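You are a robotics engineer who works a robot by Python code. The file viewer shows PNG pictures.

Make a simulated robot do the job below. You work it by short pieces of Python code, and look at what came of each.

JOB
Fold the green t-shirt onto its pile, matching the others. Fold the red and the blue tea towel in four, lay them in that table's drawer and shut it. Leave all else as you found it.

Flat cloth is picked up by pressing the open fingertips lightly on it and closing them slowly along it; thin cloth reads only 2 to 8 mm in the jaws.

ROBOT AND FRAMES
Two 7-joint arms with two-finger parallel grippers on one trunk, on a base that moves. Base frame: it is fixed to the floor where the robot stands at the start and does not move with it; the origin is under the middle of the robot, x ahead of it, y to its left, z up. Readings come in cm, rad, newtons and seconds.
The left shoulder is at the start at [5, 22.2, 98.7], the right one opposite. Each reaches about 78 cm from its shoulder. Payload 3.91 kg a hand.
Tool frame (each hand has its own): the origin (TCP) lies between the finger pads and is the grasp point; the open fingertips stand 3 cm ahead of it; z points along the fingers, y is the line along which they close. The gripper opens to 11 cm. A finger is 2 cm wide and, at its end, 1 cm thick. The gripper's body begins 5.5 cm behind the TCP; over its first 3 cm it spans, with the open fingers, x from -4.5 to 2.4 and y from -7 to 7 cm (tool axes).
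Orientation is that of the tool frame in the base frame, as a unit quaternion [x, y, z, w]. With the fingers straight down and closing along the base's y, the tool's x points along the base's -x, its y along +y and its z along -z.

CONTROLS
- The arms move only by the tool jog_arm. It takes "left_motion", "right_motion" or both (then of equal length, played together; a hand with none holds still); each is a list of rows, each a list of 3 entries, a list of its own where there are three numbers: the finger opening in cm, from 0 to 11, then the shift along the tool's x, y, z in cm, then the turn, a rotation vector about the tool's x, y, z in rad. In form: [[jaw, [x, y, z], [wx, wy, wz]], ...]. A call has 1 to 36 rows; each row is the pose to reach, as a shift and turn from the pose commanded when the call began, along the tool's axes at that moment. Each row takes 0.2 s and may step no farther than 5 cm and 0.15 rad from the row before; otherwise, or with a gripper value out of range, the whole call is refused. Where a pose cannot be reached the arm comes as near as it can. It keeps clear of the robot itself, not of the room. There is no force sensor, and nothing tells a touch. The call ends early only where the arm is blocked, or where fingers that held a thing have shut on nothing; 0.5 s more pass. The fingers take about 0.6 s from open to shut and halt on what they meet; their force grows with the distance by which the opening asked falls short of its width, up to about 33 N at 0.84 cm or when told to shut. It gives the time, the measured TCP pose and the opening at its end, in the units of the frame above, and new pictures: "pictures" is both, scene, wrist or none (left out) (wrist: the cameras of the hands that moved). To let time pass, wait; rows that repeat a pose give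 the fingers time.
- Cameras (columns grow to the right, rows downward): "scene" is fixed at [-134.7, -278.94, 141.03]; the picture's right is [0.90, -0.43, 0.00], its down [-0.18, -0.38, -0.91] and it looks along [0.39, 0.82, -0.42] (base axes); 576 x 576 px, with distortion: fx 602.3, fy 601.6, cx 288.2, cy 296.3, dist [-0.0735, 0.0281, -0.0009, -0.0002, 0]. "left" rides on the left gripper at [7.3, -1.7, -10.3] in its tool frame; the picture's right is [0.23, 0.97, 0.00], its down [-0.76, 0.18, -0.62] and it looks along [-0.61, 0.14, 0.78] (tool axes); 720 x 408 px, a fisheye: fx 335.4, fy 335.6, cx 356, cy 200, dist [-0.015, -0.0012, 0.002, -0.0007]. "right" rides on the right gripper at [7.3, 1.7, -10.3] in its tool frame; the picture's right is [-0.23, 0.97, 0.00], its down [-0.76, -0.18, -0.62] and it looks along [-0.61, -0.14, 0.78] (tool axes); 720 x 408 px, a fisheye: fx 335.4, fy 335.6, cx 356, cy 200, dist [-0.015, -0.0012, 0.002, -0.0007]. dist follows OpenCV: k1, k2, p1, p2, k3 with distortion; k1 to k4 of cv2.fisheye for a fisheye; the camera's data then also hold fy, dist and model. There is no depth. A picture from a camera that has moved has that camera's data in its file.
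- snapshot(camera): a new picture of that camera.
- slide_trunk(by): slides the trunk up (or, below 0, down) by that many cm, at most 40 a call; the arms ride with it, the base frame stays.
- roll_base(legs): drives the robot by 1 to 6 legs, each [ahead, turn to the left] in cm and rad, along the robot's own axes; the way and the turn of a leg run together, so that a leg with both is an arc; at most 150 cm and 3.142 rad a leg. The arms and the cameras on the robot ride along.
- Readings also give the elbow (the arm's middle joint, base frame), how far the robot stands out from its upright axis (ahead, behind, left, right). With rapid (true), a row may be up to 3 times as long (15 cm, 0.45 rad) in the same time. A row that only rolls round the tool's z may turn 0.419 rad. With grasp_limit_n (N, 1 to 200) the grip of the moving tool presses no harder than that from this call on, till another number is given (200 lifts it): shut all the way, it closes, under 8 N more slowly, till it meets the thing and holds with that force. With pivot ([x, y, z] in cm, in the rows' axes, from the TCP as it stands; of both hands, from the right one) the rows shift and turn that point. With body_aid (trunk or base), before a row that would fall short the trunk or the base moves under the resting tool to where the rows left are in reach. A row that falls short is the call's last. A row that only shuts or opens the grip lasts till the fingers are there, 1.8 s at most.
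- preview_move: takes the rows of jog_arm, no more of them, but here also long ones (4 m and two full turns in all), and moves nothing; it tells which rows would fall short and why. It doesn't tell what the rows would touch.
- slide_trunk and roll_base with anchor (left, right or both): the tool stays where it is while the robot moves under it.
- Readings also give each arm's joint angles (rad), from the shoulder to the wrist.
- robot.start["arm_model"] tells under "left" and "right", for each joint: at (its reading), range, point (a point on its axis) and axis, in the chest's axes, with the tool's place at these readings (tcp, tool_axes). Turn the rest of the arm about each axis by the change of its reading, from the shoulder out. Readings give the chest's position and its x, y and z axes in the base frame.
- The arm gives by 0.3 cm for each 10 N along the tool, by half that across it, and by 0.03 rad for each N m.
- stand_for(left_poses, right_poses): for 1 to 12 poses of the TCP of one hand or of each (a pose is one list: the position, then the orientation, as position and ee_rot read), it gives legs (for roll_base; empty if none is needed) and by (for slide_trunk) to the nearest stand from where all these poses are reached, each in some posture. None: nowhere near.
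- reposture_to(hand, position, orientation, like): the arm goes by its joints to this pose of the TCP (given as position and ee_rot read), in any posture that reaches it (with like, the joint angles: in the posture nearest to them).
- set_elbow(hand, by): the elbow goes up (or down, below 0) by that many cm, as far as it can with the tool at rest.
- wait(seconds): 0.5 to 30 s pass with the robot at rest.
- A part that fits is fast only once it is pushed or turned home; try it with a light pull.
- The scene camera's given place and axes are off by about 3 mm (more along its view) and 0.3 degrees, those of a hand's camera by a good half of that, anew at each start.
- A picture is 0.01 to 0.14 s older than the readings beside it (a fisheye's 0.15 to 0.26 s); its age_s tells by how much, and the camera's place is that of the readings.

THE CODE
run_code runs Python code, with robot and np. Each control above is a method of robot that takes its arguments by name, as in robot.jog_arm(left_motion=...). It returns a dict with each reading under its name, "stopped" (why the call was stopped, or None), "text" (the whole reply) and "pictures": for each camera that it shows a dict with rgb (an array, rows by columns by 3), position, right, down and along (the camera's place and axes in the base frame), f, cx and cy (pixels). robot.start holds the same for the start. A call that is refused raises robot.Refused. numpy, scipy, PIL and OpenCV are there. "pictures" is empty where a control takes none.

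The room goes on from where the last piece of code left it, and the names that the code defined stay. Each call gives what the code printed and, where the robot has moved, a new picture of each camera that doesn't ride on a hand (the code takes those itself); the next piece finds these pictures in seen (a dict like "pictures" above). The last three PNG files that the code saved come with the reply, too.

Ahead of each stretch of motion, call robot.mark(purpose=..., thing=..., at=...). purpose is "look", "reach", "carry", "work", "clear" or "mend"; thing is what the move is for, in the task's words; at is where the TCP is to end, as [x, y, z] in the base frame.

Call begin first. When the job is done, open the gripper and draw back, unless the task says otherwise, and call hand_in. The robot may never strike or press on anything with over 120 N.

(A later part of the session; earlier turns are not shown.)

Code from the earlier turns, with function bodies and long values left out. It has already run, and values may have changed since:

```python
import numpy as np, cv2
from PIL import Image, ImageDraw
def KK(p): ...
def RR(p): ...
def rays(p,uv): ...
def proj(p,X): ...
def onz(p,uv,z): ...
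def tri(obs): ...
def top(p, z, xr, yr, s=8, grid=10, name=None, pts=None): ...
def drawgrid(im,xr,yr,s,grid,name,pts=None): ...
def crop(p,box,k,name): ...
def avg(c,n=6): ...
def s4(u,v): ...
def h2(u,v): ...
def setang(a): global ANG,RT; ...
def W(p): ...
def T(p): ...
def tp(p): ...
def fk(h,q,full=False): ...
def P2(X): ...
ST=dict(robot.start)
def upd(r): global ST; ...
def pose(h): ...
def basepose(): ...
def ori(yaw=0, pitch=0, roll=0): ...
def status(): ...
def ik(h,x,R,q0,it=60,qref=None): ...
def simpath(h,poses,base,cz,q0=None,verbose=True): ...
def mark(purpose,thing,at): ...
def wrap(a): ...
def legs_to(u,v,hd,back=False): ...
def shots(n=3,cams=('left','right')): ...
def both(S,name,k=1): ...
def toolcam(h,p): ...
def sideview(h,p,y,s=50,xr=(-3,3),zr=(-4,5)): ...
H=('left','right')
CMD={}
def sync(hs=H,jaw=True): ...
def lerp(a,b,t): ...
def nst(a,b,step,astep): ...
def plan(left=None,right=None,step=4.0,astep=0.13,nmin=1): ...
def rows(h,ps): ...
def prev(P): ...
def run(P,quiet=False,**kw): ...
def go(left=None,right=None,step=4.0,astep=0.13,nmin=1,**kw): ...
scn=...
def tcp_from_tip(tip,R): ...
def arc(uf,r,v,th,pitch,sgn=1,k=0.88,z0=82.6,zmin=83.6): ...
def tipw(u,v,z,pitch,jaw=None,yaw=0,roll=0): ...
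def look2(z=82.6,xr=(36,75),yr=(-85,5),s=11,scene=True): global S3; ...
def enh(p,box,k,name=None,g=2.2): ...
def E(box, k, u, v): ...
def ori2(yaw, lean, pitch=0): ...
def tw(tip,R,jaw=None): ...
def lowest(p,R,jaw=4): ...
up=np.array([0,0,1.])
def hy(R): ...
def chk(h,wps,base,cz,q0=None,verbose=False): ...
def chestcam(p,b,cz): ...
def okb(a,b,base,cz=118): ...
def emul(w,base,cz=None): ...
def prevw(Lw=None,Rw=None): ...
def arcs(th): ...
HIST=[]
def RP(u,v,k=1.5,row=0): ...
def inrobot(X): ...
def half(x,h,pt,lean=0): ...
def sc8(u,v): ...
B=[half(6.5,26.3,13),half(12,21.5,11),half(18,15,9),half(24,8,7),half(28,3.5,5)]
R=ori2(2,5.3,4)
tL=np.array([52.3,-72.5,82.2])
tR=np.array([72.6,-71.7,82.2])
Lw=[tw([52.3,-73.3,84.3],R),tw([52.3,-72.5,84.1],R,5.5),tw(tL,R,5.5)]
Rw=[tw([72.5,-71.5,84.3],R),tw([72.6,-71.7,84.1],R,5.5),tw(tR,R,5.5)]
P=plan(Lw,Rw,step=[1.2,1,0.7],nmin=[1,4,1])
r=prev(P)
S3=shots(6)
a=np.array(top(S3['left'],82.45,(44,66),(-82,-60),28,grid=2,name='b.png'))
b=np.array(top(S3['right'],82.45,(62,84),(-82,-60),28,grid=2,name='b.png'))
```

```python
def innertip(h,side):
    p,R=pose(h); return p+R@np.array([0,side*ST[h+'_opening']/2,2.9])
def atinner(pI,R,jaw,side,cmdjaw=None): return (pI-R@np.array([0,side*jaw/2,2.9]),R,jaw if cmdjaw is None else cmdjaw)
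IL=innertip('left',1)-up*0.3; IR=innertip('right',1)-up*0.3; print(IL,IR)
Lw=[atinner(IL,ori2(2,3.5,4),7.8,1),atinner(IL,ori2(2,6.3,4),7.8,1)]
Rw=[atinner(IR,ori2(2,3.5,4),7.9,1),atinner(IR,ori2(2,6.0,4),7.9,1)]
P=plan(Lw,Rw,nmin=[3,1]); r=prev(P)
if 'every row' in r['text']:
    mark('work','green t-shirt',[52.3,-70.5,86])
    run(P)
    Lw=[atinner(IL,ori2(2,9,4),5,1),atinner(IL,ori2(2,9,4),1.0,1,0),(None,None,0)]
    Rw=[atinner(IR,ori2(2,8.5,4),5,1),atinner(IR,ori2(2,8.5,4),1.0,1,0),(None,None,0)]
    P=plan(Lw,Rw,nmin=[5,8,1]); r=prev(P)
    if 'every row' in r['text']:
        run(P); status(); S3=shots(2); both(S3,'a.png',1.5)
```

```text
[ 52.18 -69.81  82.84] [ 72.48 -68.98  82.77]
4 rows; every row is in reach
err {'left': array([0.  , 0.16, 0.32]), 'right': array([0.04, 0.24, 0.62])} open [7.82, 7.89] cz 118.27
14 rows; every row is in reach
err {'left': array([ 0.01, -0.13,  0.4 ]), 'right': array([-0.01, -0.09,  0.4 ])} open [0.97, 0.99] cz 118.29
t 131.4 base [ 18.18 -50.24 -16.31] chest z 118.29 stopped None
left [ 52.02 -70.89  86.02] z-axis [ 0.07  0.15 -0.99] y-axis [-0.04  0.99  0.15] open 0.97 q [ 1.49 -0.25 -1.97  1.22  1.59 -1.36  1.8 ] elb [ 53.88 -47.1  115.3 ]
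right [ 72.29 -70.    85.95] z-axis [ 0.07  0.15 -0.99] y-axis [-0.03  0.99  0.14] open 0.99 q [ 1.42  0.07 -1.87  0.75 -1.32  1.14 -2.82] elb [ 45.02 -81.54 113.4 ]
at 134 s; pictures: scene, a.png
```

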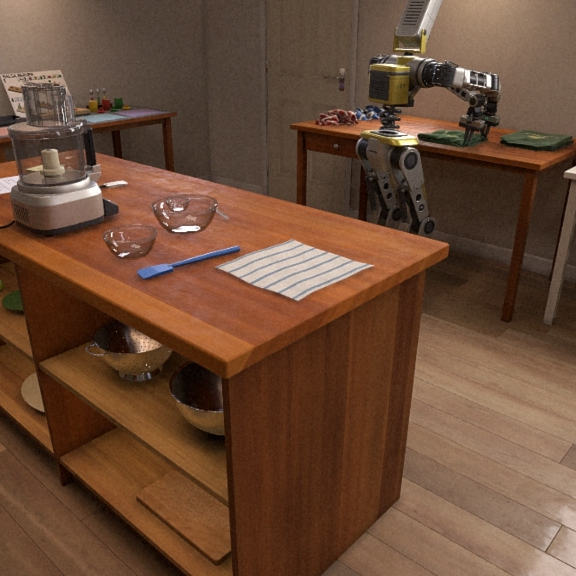

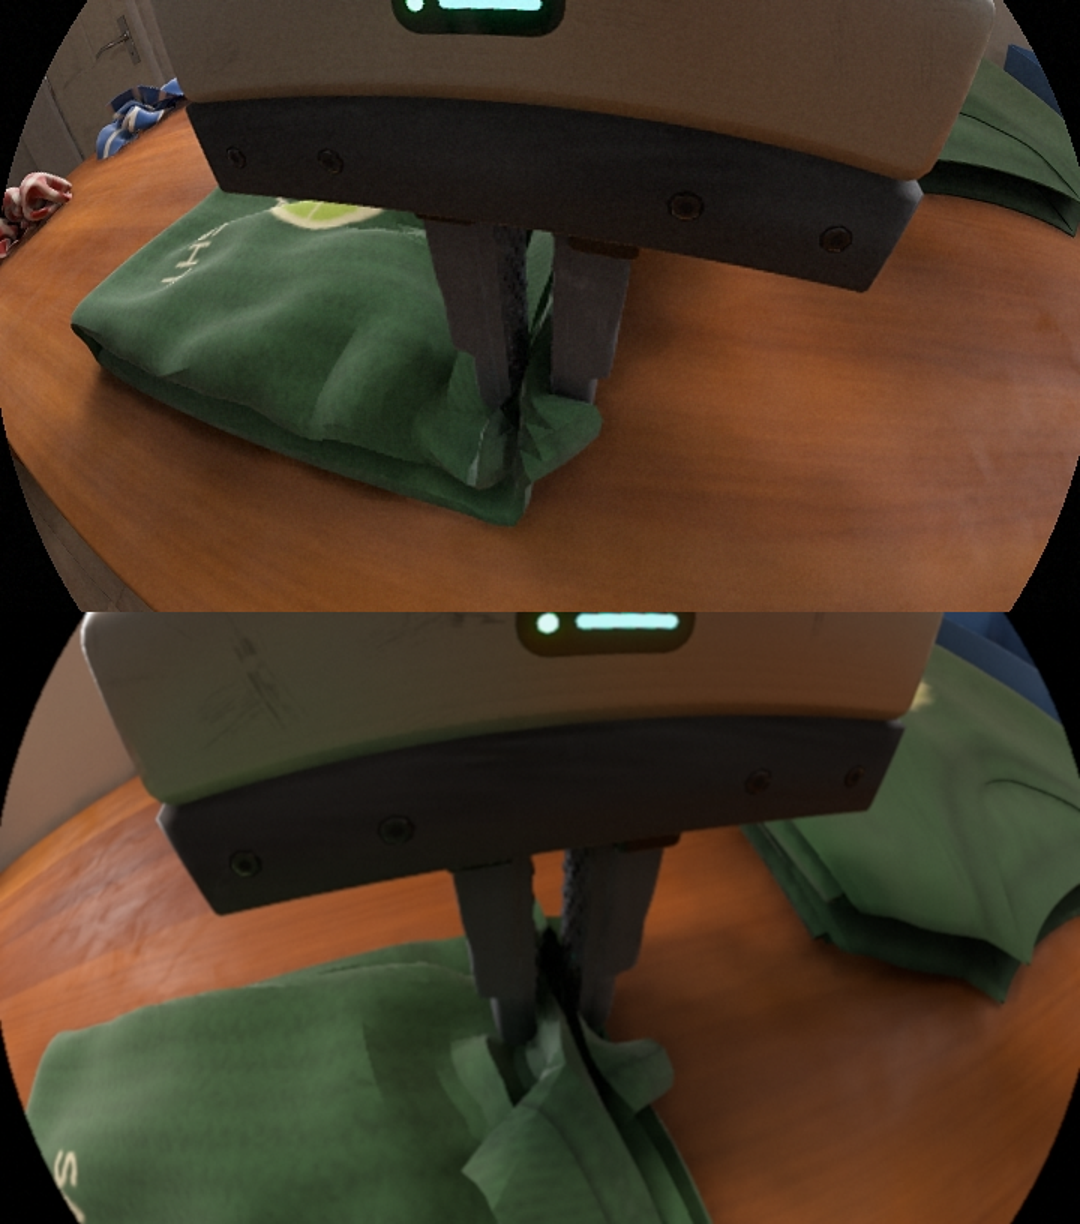

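```python
def tip(h): p,R,_=CMD[h]; return p+2.9*R[:,2]
print(tip('left'),tip('right'))
HW=np.linalg.norm((tip('left')-tip('right'))[:2])/2
def pair(c,yaw,lean,pt=0,jaw=None,hw=None):
    hw=HW if hw is None else hw
    d=np.array([np.cos(np.radians(yaw)),np.sin(np.radians(yaw)),0]); R=ori2(yaw,lean,pt); c=np.array(c,float)
    return tw(c-hw*d,R,jaw),tw(c+hw*d,R,jaw)
LIFT=[pair([62.3,-68,88],2.4,9,4),pair([62.5,-59,102],0,9,2),pair([63,-55,112],-12,10),pair([64,-56,117],-40,15),pair([65,-60,119],-75,25),pair([66,-64,119],-106,35)]
P=plan([a[0] for a in LIFT],[a[1] for a in LIFT],step=3,astep=0.12); r=prev(P)
VC=-93.2
LAY=[pair([80,-92,119],-94,35),pair([95,VC,118],-90,55),pair([102.5,VC,115],-90,66),pair([101,VC,111],-90,64),pair([92,VC,104],-90,55),pair([83,VC,95],-90,45),pair([76.5,VC,88],-90,40)]
for base in((26,-85,-5),(26,-87,-3)):
    ql=qr=None
    print(base); 
    ql,_=chk('left',[a[0] for a in LIFT],basepose(),118); qr,_=chk('right',[a[1] for a in LIFT],basepose(),118)
    chk('left',[a[0] for a in LAY],base,118,ql,True); chk('right',[a[1] for a in LAY],base,118,qr,True)
```

```text
[ 52.2  -70.3   82.77] [ 72.49 -69.48  82.69]
28 rows; every row is in reach
(26, -85, -5)
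left [ 79.05 -81.75 121.38] err 0.0 0.00 [ 2.11  0.44 -1.65  1.6   1.5  -1.47 -0.39] elbow [ 57.73 -54.53 132.05]
left [ 92.62 -83.04 119.66] err 0.0 0.00 [ 1.96  0.28 -1.77  1.24  1.08 -1.16 -0.37] elbow [ 60.53 -59.45 128.62]
left [ 99.85 -83.04 116.18] err 0.0 0.00 [ 1.8   0.17 -1.81  0.97  0.81 -0.91 -0.31] elbow [ 62.08 -62.64 124.27]
left [ 98.39 -83.04 112.27] err 0.0 0.00 [ 1.74  0.22 -1.8   1.08  0.74 -0.95 -0.23] elbow [ 62.33 -61.39 122.63]
left [ 89.62 -83.04 105.66] err 0.0 0.00 [ 1.7   0.36 -1.8   1.5   0.73 -1.17 -0.07] elbow [ 61.95 -57.27 121.3 ]
left [ 80.95 -83.04  97.05] err 0.0 0.00 [ 1.58  0.41 -1.83  1.75  0.72 -1.3   0.09] elbow [ 61.77 -55.71 117.78]
left [ 74.64 -83.04  90.22] err 0.0 0.00 [ 1.44  0.41 -1.88  1.88  0.63 -1.36  0.22] elbow [ 61.44 -55.64 113.81]
right [  77.63 -102.02  121.38] err 0.0 0.00 [ 2.18  0.57 -1.76  1.65 -1.58  1.37 -0.51] elbow [  49.29 -123.82  132.7 ]
right [  92.62 -103.36  119.66] err 0.0 0.00 [ 1.96  0.43 -1.8   1.25 -1.93  0.94 -0.64] elbow [  53.93 -120.45  128.23]
right [  99.85 -103.36  116.18] err 0.0 0.00 [ 1.8   0.29 -1.83  0.95 -2.17  0.66 -0.56] elbow [  56.83 -116.56  124.06]
right [  98.39 -103.36  112.27] err 0.0 0.00 [ 1.76  0.34 -1.85  1.06 -2.26  0.68 -0.45] elbow [  56.56 -118.01  122.86]
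right [  89.62 -103.36  105.66] err 0.0 0.00 [ 1.75  0.54 -1.88  1.52 -2.34  0.87 -0.27] elbow [  54.02 -123.37  122.08]
right [  80.95 -103.36   97.05] err 0.0 0.00 [ 1.65  0.65 -1.92  1.81 -2.41  0.99 -0.14] elbow [  52.27 -126.25  119.22]
right [  74.64 -103.36   90.22] err 0.0 0.00 [ 1.51  0.71 -1.95  1.95 -2.55  1.05 -0.02] elbow [  51.08 -127.54  115.69]
(26, -87, -3)
left [ 79.05 -81.75 121.38] err 0.0 0.00 [ 2.1   0.46 -1.64  1.6   1.5  -1.46 -0.44] elbow [ 56.62 -55.04 131.82]
left [ 92.62 -83.04 119.66] err 0.0 0.00 [ 1.95  0.28 -1.75  1.24  1.08 -1.14 -0.4 ] elbow [ 59.67 -60.1  128.4 ]
left [ 99.85 -83.04 116.18] err 0.0 0.00 [ 1.79  0.17 -1.79  0.96  0.82 -0.88 -0.34] elbow [ 61.32 -63.42 124.05]
left [ 98.39 -83.04 112.27] err 0.0 0.00 [ 1.74  0.22 -1.79  1.07  0.74 -0.92 -0.26] elbow [ 61.51 -62.12 122.43]
left [ 89.62 -83.04 105.66] err 0.0 0.00 [ 1.7   0.37 -1.79  1.5   0.73 -1.14 -0.1 ] elbow [ 60.91 -57.75 121.11]
left [ 80.95 -83.04  97.05] err 0.0 0.00 [ 1.58  0.43 -1.82  1.76  0.71 -1.27  0.05] elbow [ 60.56 -55.95 117.63]
left [ 74.64 -83.04  90.22] err 0.0 0.00 [ 1.44  0.44 -1.87  1.89  0.61 -1.34  0.19] elbow [ 60.14 -55.68 113.69]
right [  77.63 -102.02  121.38] err 0.0 0.00 [ 2.2   0.56 -1.76  1.67 -1.58  1.39 -0.45] elbow [  50.54 -124.8   133.01]
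right [  92.62 -103.36  119.66] err 0.0 0.00 [ 1.98  0.44 -1.82  1.29 -1.95  0.96 -0.58] elbow [  54.88 -121.72  128.57]
right [  99.85 -103.36  116.18] err 0.0 0.00 [ 1.81  0.31 -1.85  1.   -2.21  0.69 -0.49] elbow [  57.66 -118.04  124.45]
right [  98.39 -103.36  112.27] err 0.0 0.00 [ 1.77  0.35 -1.87  1.11 -2.29  0.72 -0.38] elbow [  57.47 -119.39  123.22]
right [  89.62 -103.36  105.66] err 0.0 0.00 [ 1.76  0.54 -1.89  1.55 -2.36  0.91 -0.21] elbow [  55.24 -124.44  122.4 ]
right [  80.95 -103.36   97.05] err 0.0 0.00 [ 1.66  0.64 -1.93  1.83 -2.42  1.03 -0.08] elbow [  53.83 -127.11  119.48]
right [  74.64 -103.36   90.22] err 0.0 0.00 [ 1.52  0.69 -1.97  1.97 -2.56  1.1   0.04] elbow [  52.91 -128.23  115.89]
at 138 s; pictures: scene
```

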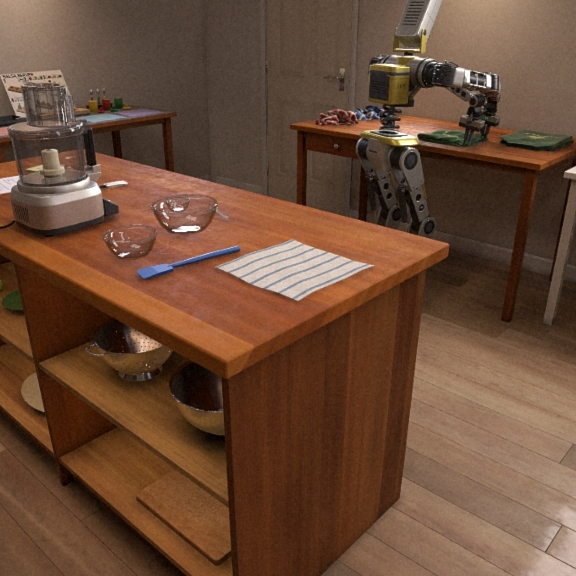

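```python
mark('carry','green t-shirt',[76,-83,88])
P=plan([a[0] for a in LIFT[:3]],[a[1] for a in LIFT[:3]],step=2.6,astep=0.12)
run(P); S3=shots(2); both(S3,'a.png',1.5); sN=scn(box=(400,40,560,170),k=8)
```

```text
err {'left': array([-0.  ,  0.01, -0.01]), 'right': array([-0.02,  0.04,  0.01])} open [0.94, 0.94] cz 118.18
at 144 s; pictures: scene, a.png, s.png
```

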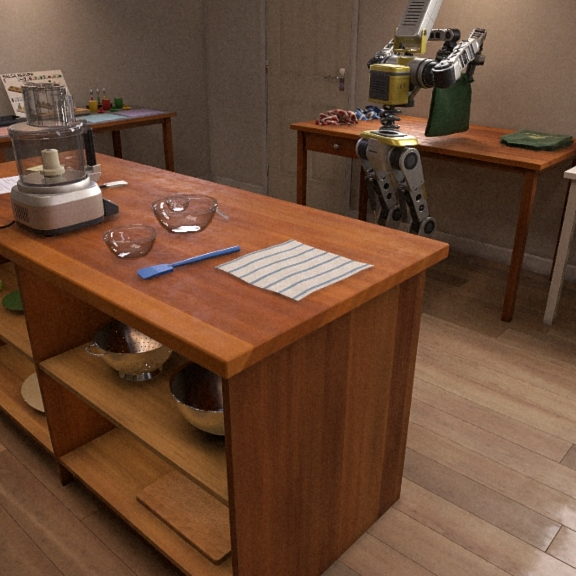

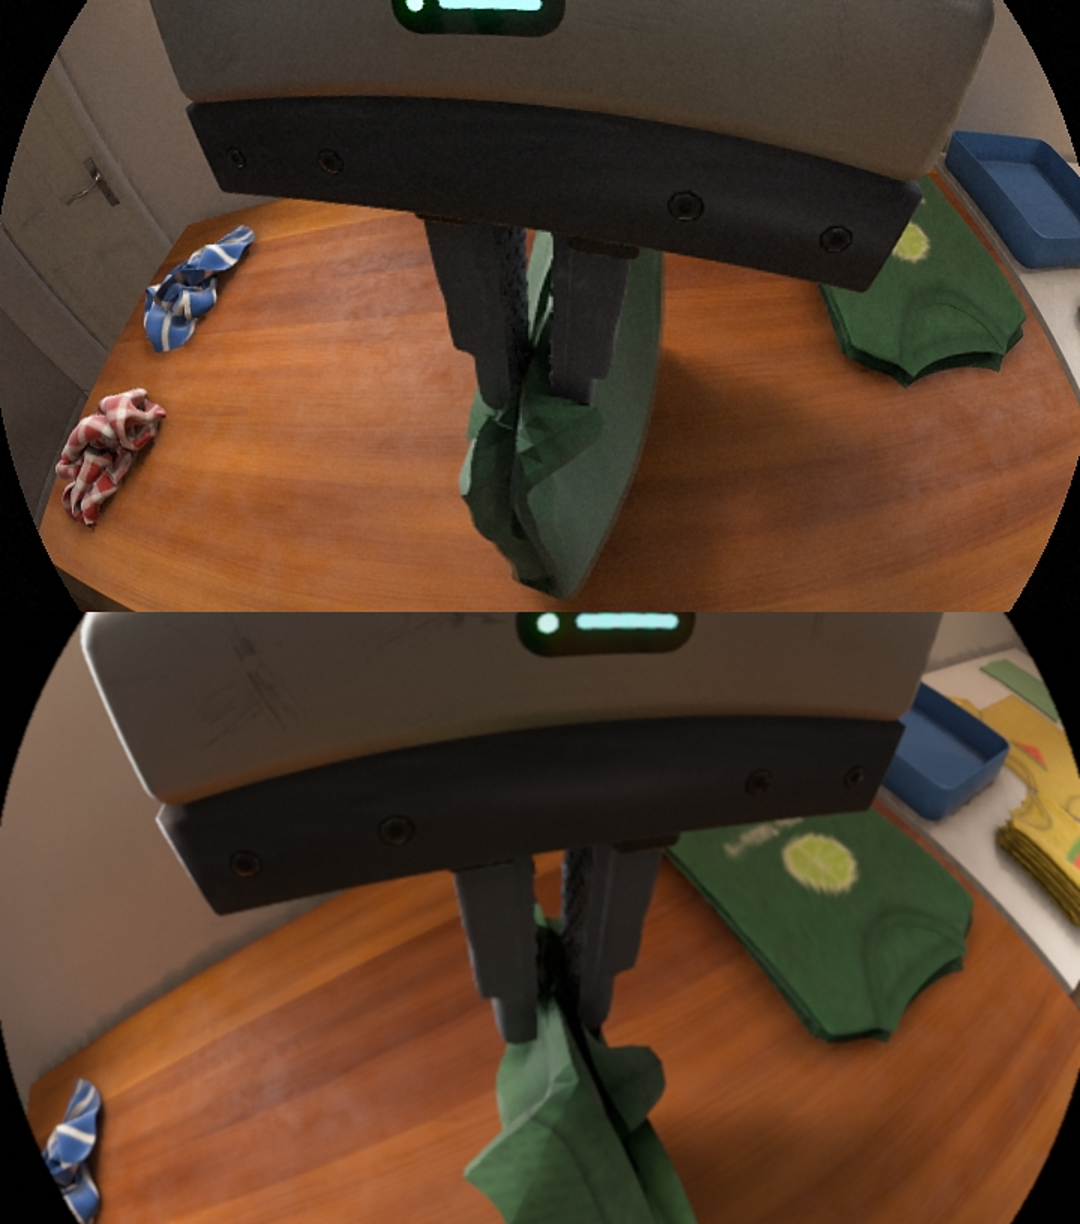

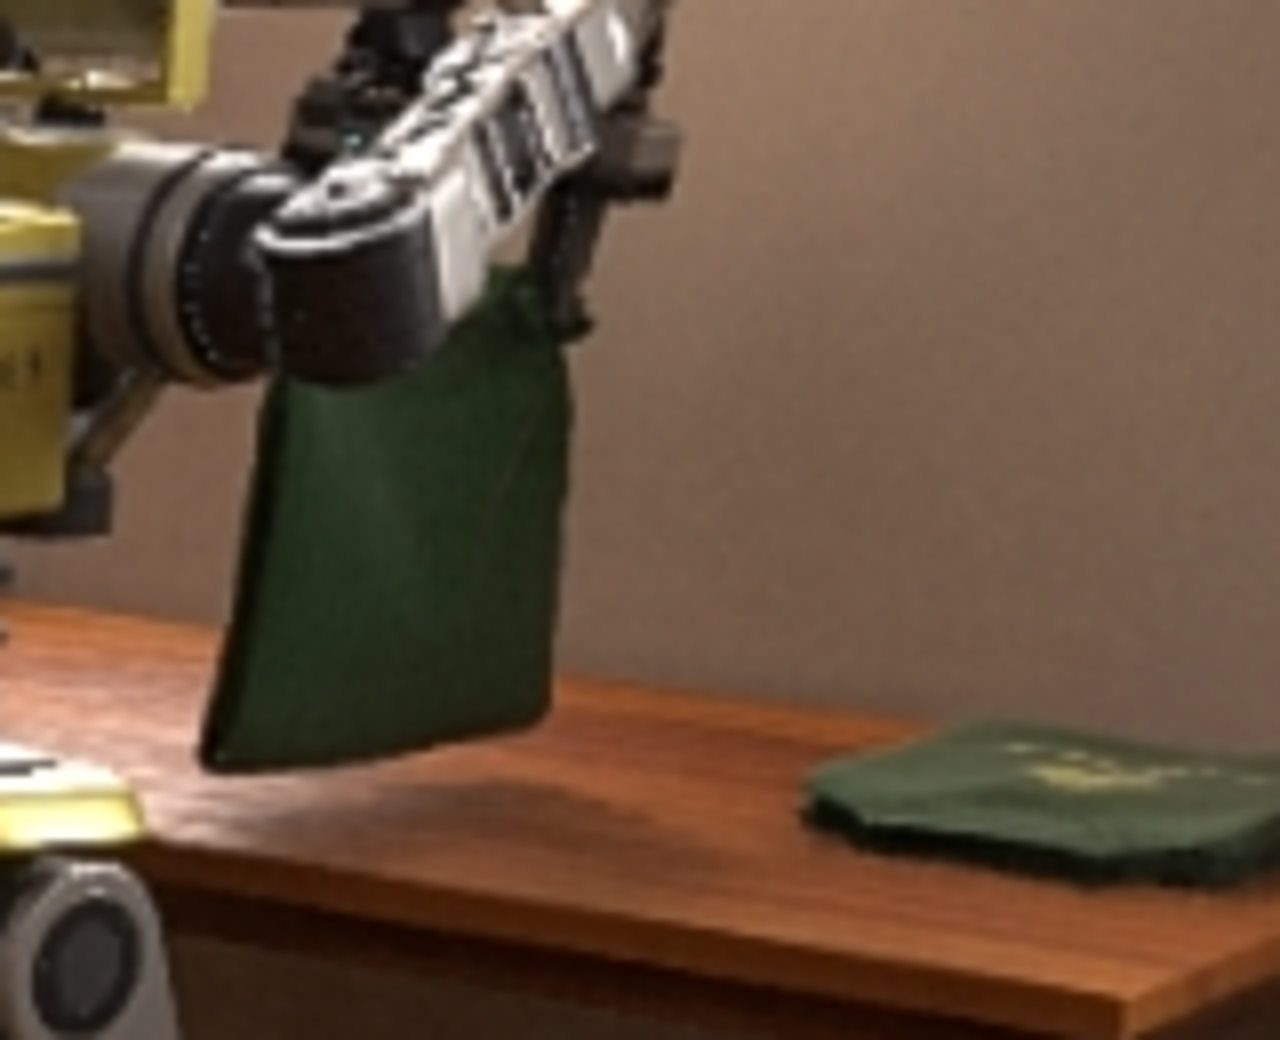

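```python
P=plan([a[0] for a in LIFT[3:]],[a[1] for a in LIFT[3:]],step=3,astep=0.12)
if run(P):
    def simlegs(legs,b=None):
        b=basepose() if b is None else b; x,y,h=b[0],b[1],np.radians(b[2]); out=[]
        for d,a in legs:
            for i in range(50):
                h+=a/100; x+=d/50*np.cos(h); y+=d/50*np.sin(h); h+=a/100
            out.append([round(x,1),round(y,1),round(np.degrees(h),1)])
        return out
    legs=[[-10,float(np.radians(-69))],[31.5,0],[16,float(np.radians(81))]]
    print(simlegs(legs))
    upd(robot.roll_base(legs=legs)); sync(jaw=False); status()
    S3=shots(2); both(S3,'a.png',1.5); sN=scn(box=(416,30,576,170),k=8)
```

```text
err {'left': array([ 0.02, -0.02,  0.04]), 'right': array([ 0.  , -0.01, -0.02])} open [0.83, 0.9] cz 118.33
[[np.float64(12.2), np.float64(-42.9), np.float64(-85.3)], [np.float64(14.8), np.float64(-74.3), np.float64(-85.3)], [np.float64(25.2), np.float64(-84.7), np.float64(-4.3)]]
t 160.6 base [ 21.75 -85.05 -17.4 ] chest z 118.31 stopped stopped in leg 3: the robot was blocked (the scanner: something stands in the base's way); the commanded pose is now the measured one
left [ 70.73 -89.46 121.35] z-axis [ 0.55 -0.17 -0.82] y-axis [ 0.78 -0.24  0.57] open 0.76 q [ 2.15  0.59 -1.63  1.83  1.52 -1.5  -0.32] elb [ 58.54 -57.8  132.3 ]
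right [  64.78 -108.86  121.37] z-axis [ 0.55 -0.17 -0.82] y-axis [ 0.78 -0.24  0.57] open 0.85 q [ 2.42  0.51 -1.97  1.82 -1.43  1.25 -0.33] elb [  33.64 -125.75  137.9 ]
at 161 s; pictures: scene, a.png, s.png
```

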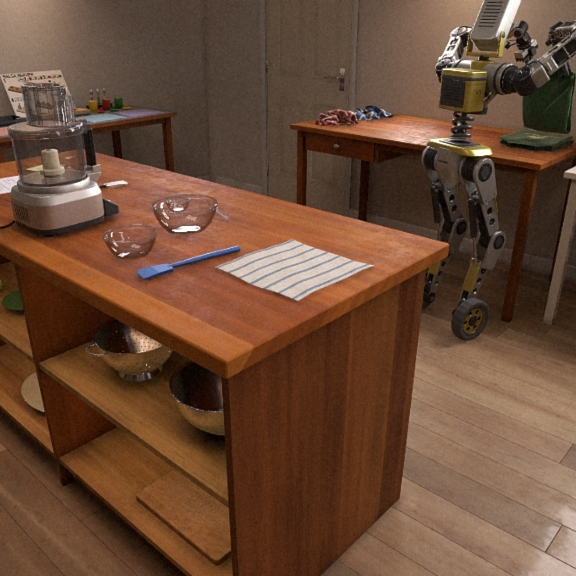

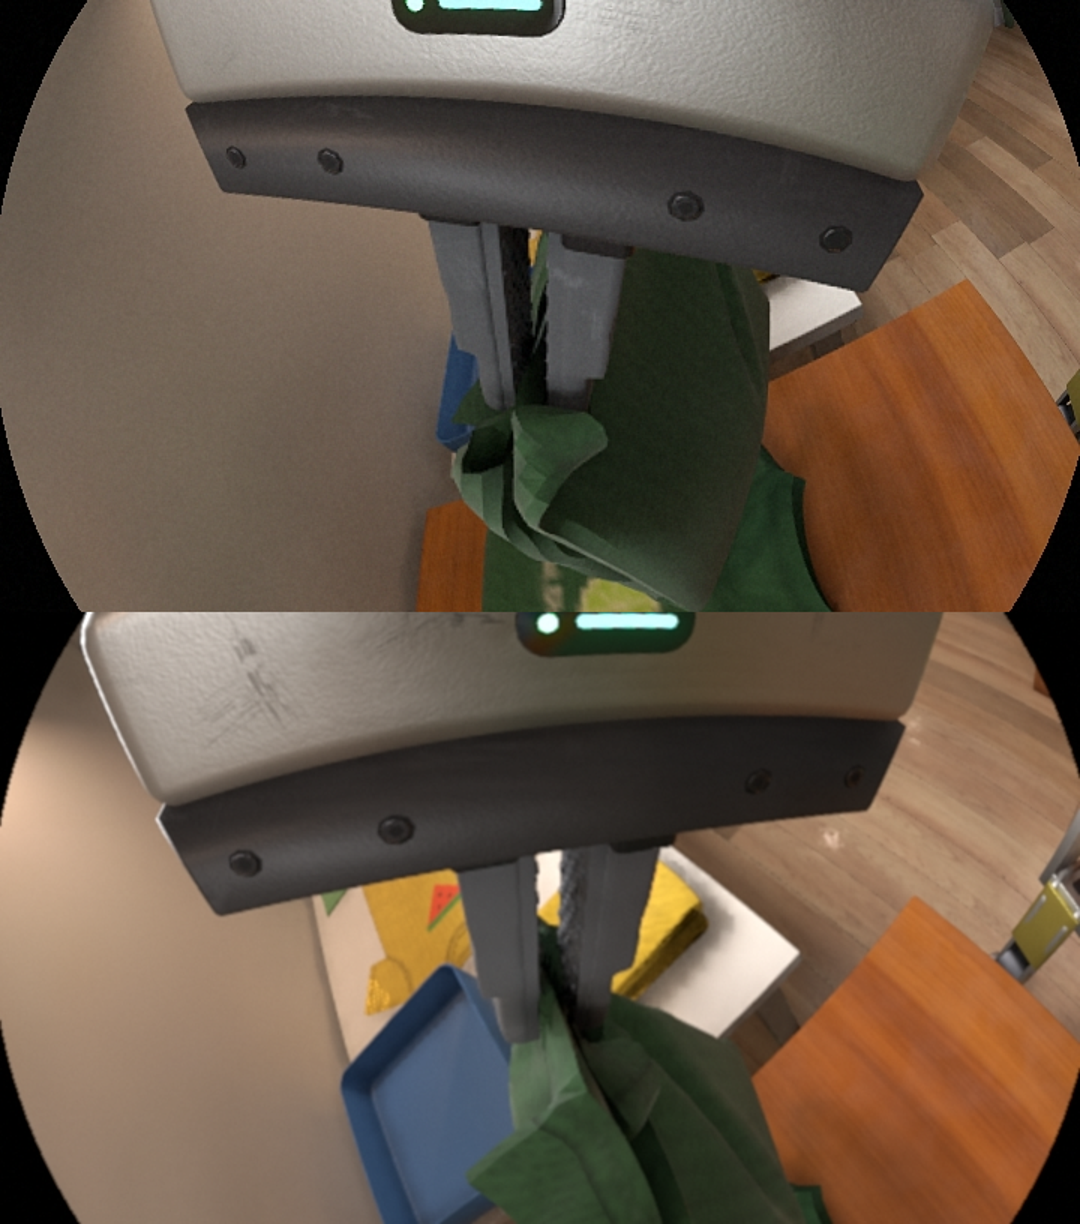

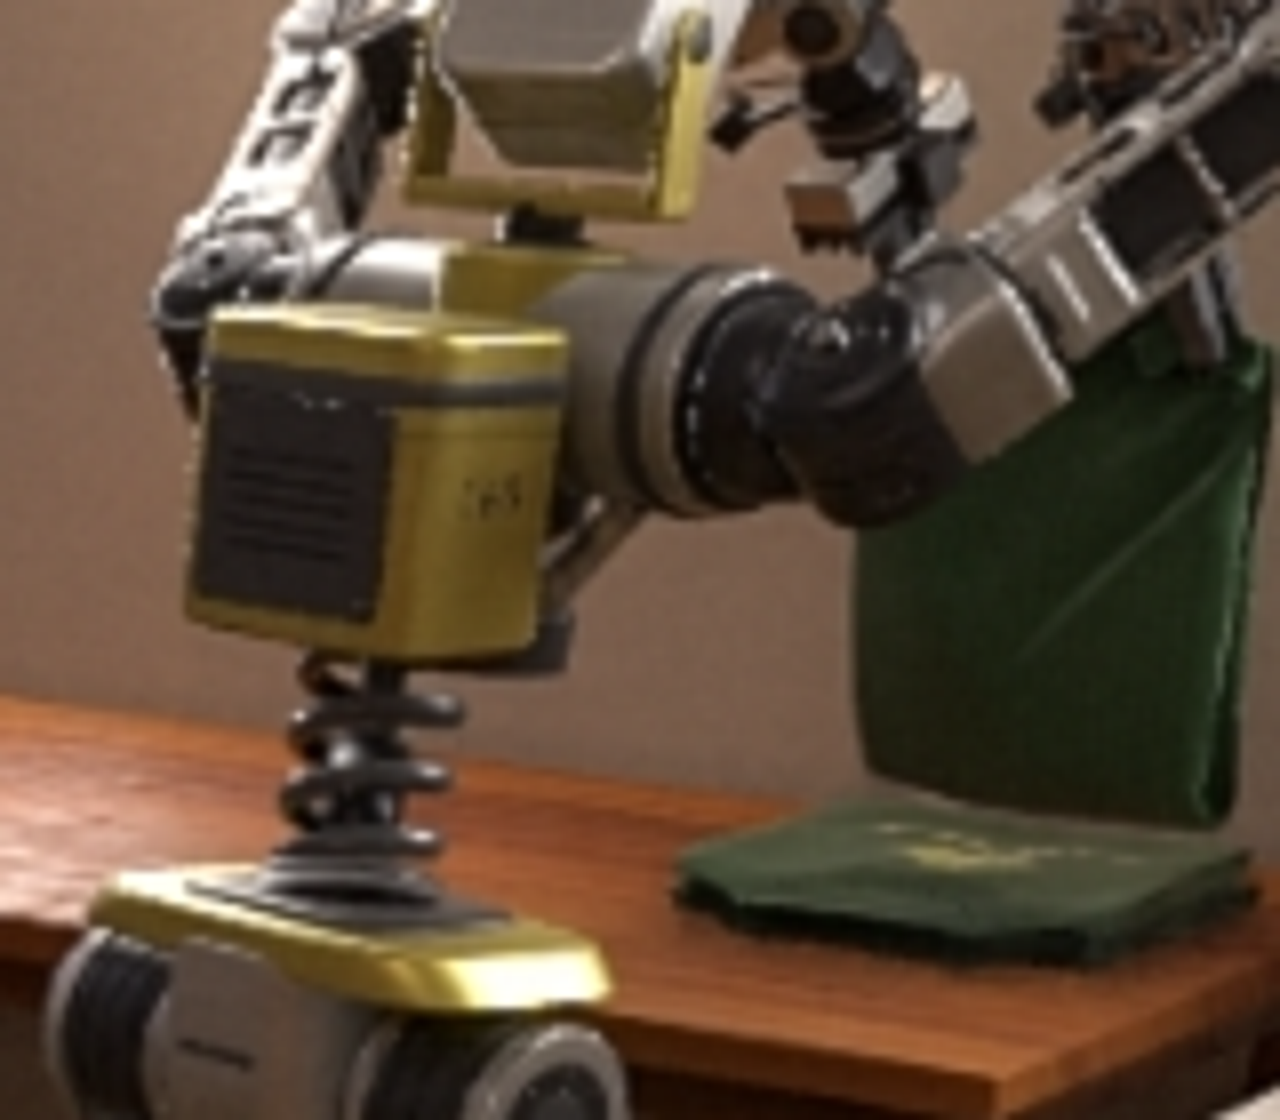

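```python
upd(robot.roll_base(legs=[[0,float(np.radians(11.5))]])); sync(jaw=False); print(basepose(),ST['stopped'])
for h in H: CMD[h]=(CMD[h][0],CMD[h][1],0)
A=[pair([88,VC,118],-90,55),pair([101,VC,115],-90,73)]
P=plan([a[0] for a in A],[a[1] for a in A],step=2.5,astep=0.1); r=prev(P)
if 'every row' in r['text']:
    run(P); status(); S3=shots(2); both(S3,'a.png',1.5); sN=scn(box=(446,40,576,170),k=8); HIST.append((dict(ST),S3))
```

```text
[ 21.75 -85.05  -6.23] None
13 rows; every row is in reach
err {'left': array([ 0.02,  0.04, -0.08]), 'right': array([ 0.02,  0.06, -0.01])} open [0.74, 0.81] cz 118.35
t 166.3 base [ 21.74 -85.04  -6.23] chest z 118.35 stopped None
left [ 98.24 -83.   115.77] z-axis [ 0.96  0.   -0.29] y-axis [0.29 0.   0.96] open 0.74 q [ 1.76  0.17 -1.87  0.9   0.64 -0.81 -0.16] elb [ 58.69 -63.71 123.3 ]
right [  98.25 -103.29  115.84] z-axis [ 0.96  0.01 -0.29] y-axis [0.29 0.   0.96] open 0.81 q [ 1.8   0.15 -2.06  0.76 -2.22  0.44 -0.35] elb [  53.12 -113.47  124.2 ]
at 167 s; pictures: scene, a.png, s.png
```

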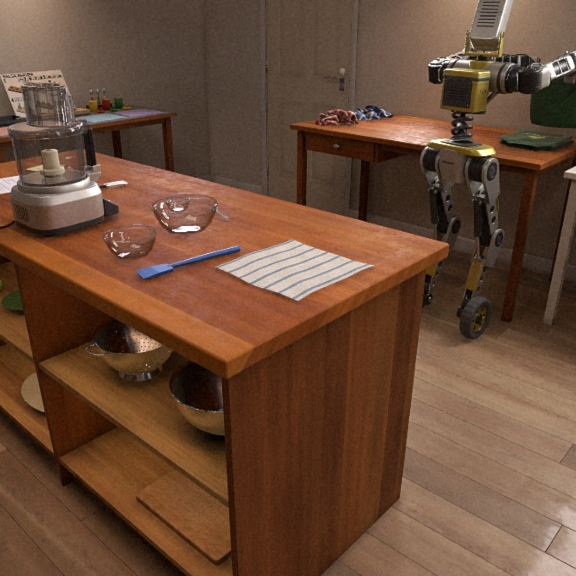

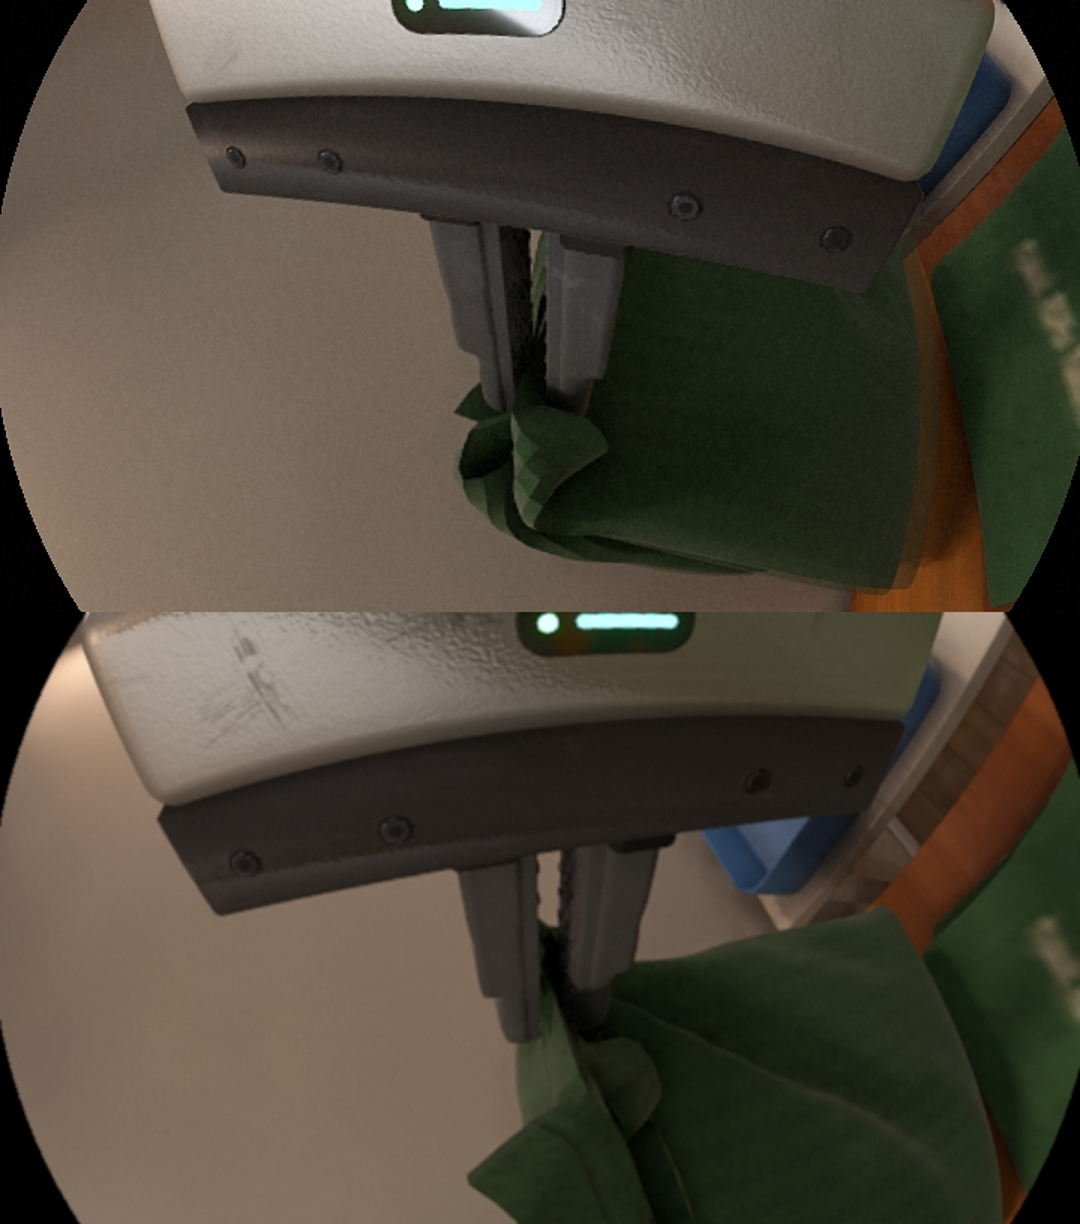

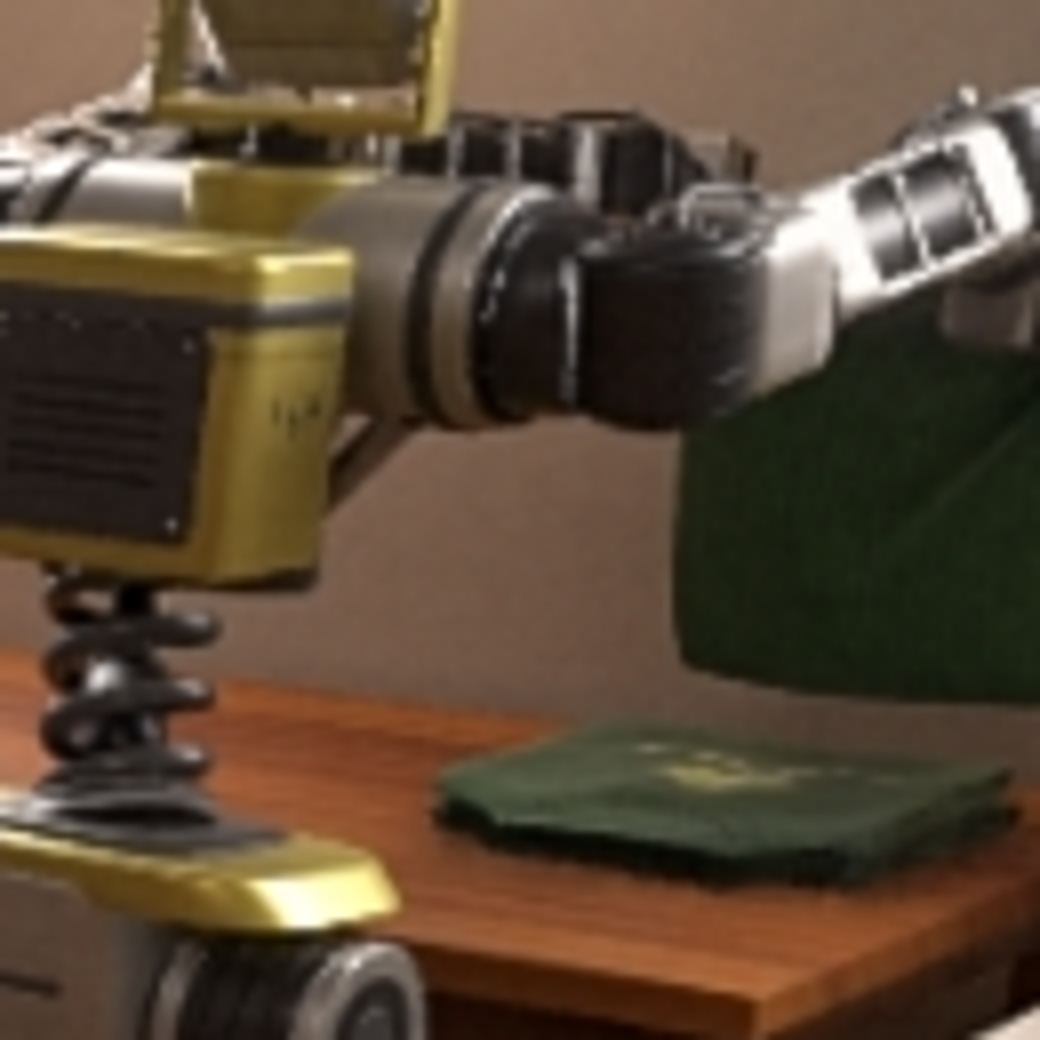

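```python
S3=shots(2); sN=avg('scene',3)
def fixscene(p):
    q=tp(p); q['cx']=p['cx']-2.95; q['cy']=p['cy']-2.0; return q
scT=fixscene(sN)
both(S3,'a.png',1.5); crop(sN,(496,90,576,160),12,'s.png')
a=np.array(top(S3['left'],85,(80,118),(-115,-70),14,grid=5,name='b.png'))
b=np.array(top(S3['right'],85,(80,118),(-115,-70),14,grid=5,name='b.png'))
Image.fromarray(np.hstack([a,b])).save('b.png')
print(S3['left']['position'],S3['right']['position'],ST['left_opening'])
```

```text
[ 87.88 -75.73 117.27] [ 88.8  -96.05 120.44] 0.74
at 167 s; pictures: a.png, s.png, b.png
```

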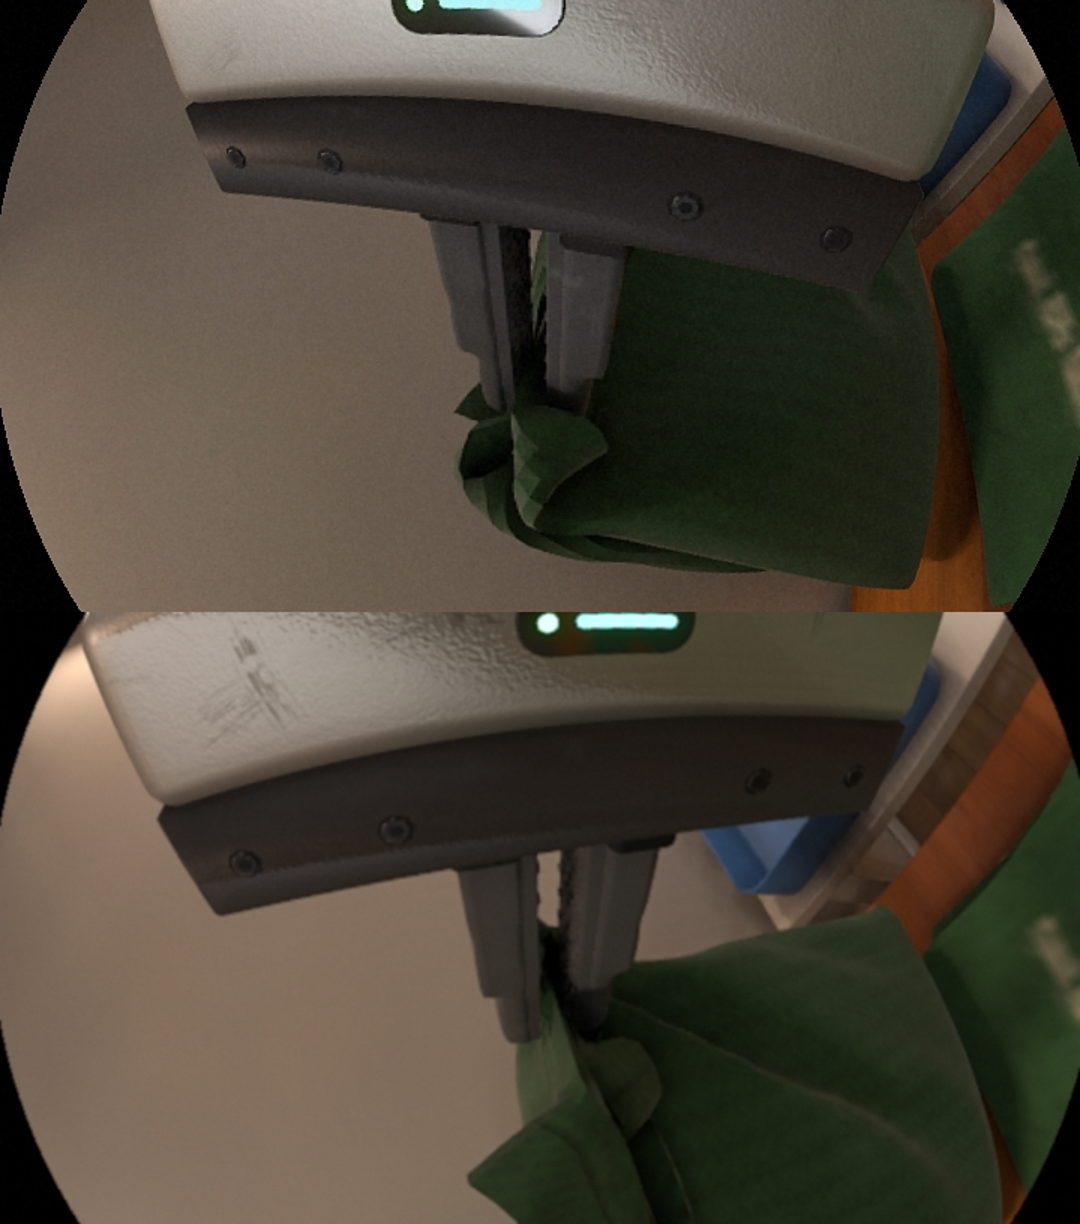

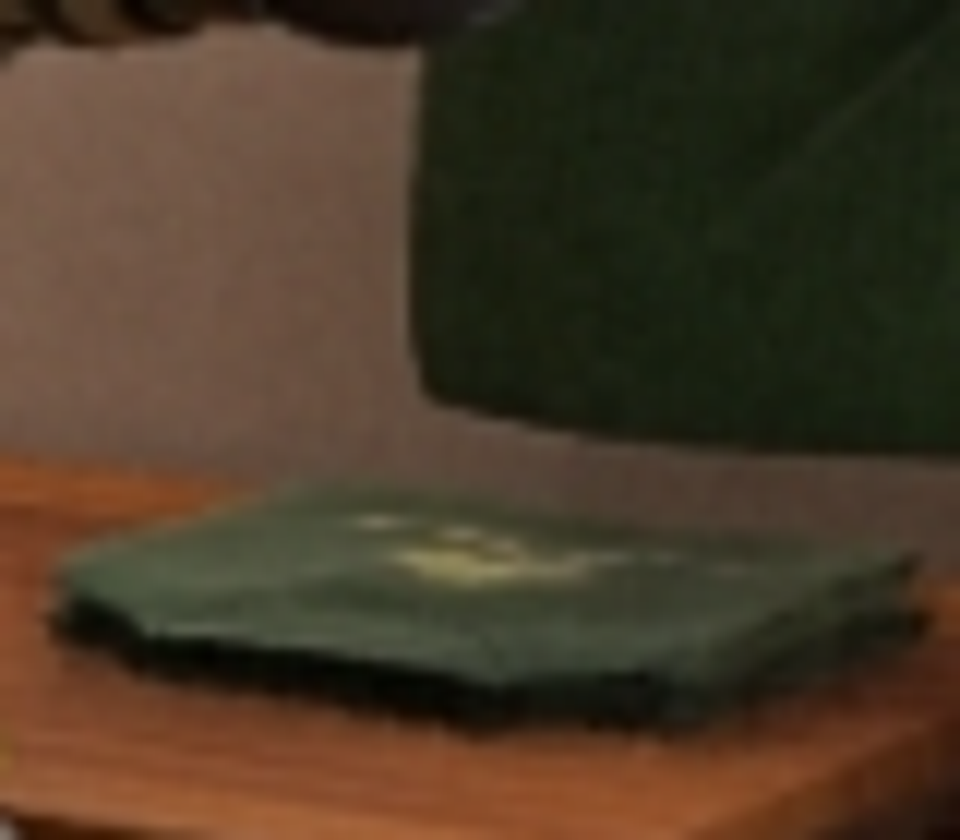

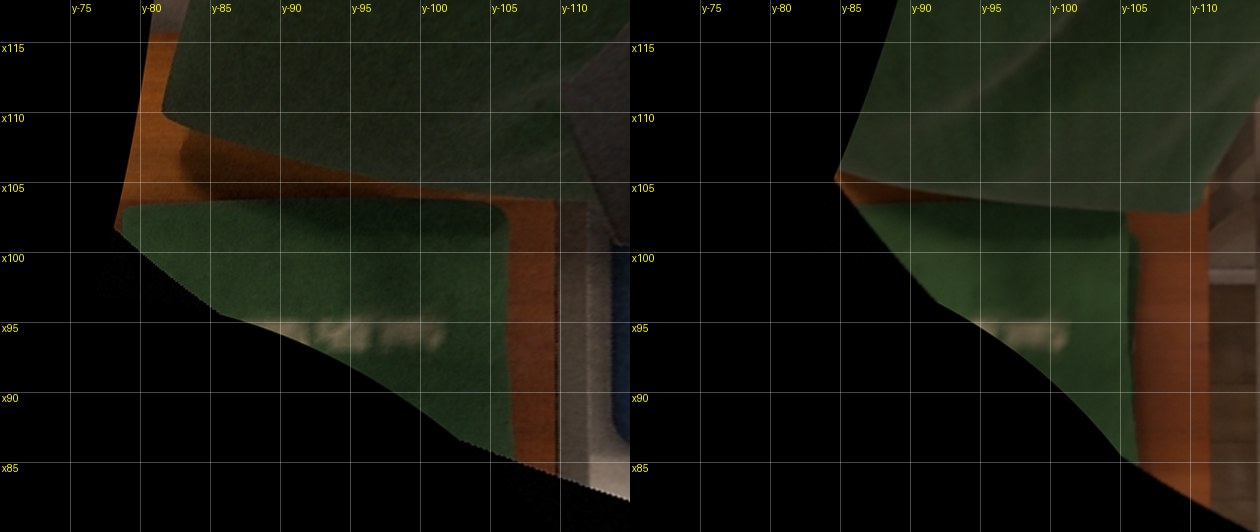

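```python
print(tri([(S3['left'],RP(912,585)),(scT,(496+430/12-.46,90+398/12-.46))]))
VC=-91.1
A=[pair([100.2,VC,112],-80,72),pair([99.5,VC,109.2],-81,70),pair([94,VC,104.5],-85,62),pair([87,VC,98],-89,53),pair([80,VC,91.8],-90,45)]
P=plan([a[0] for a in A],[a[1] for a in A],step=1.8,astep=0.1); r=prev(P)
if 'every row' in r['text']:
    run(P); status(); look2(z=86,xr=(62,112),yr=(-115,-70),s=14,scene=False); sN=scn(box=(466,70,576,170),k=9); HIST.append((dict(ST),S3))
```

```text
(array([106.88, -80.98,  89.25]), [0.1, 0.1])
22 rows; every row is in reach
err {'left': array([-0.01, -0.  , -0.  ]), 'right': array([ 0.  ,  0.05, -0.05])} open [0.69, 0.76] cz 118.27
t 172.1 base [ 21.74 -85.03  -6.23] chest z 118.27 stopped None
left [ 77.94 -80.95  93.85] z-axis [ 0.71 -0.   -0.7 ] y-axis [ 0.7  -0.    0.71] open 0.69 q [ 1.6   0.46 -1.97  1.74  0.67 -1.18  0.17] elb [ 57.85 -55.03 118.2 ]
right [  77.95 -101.21   93.8 ] z-axis [ 0.71 -0.   -0.71] y-axis [0.71 0.   0.71] open 0.76 q [ 1.68  0.47 -2.09  1.68 -2.43  0.89  0.01] elb [  50.19 -122.64  120.2 ]
at 179 s; pictures: scene, a.png, b.png, s.png
```

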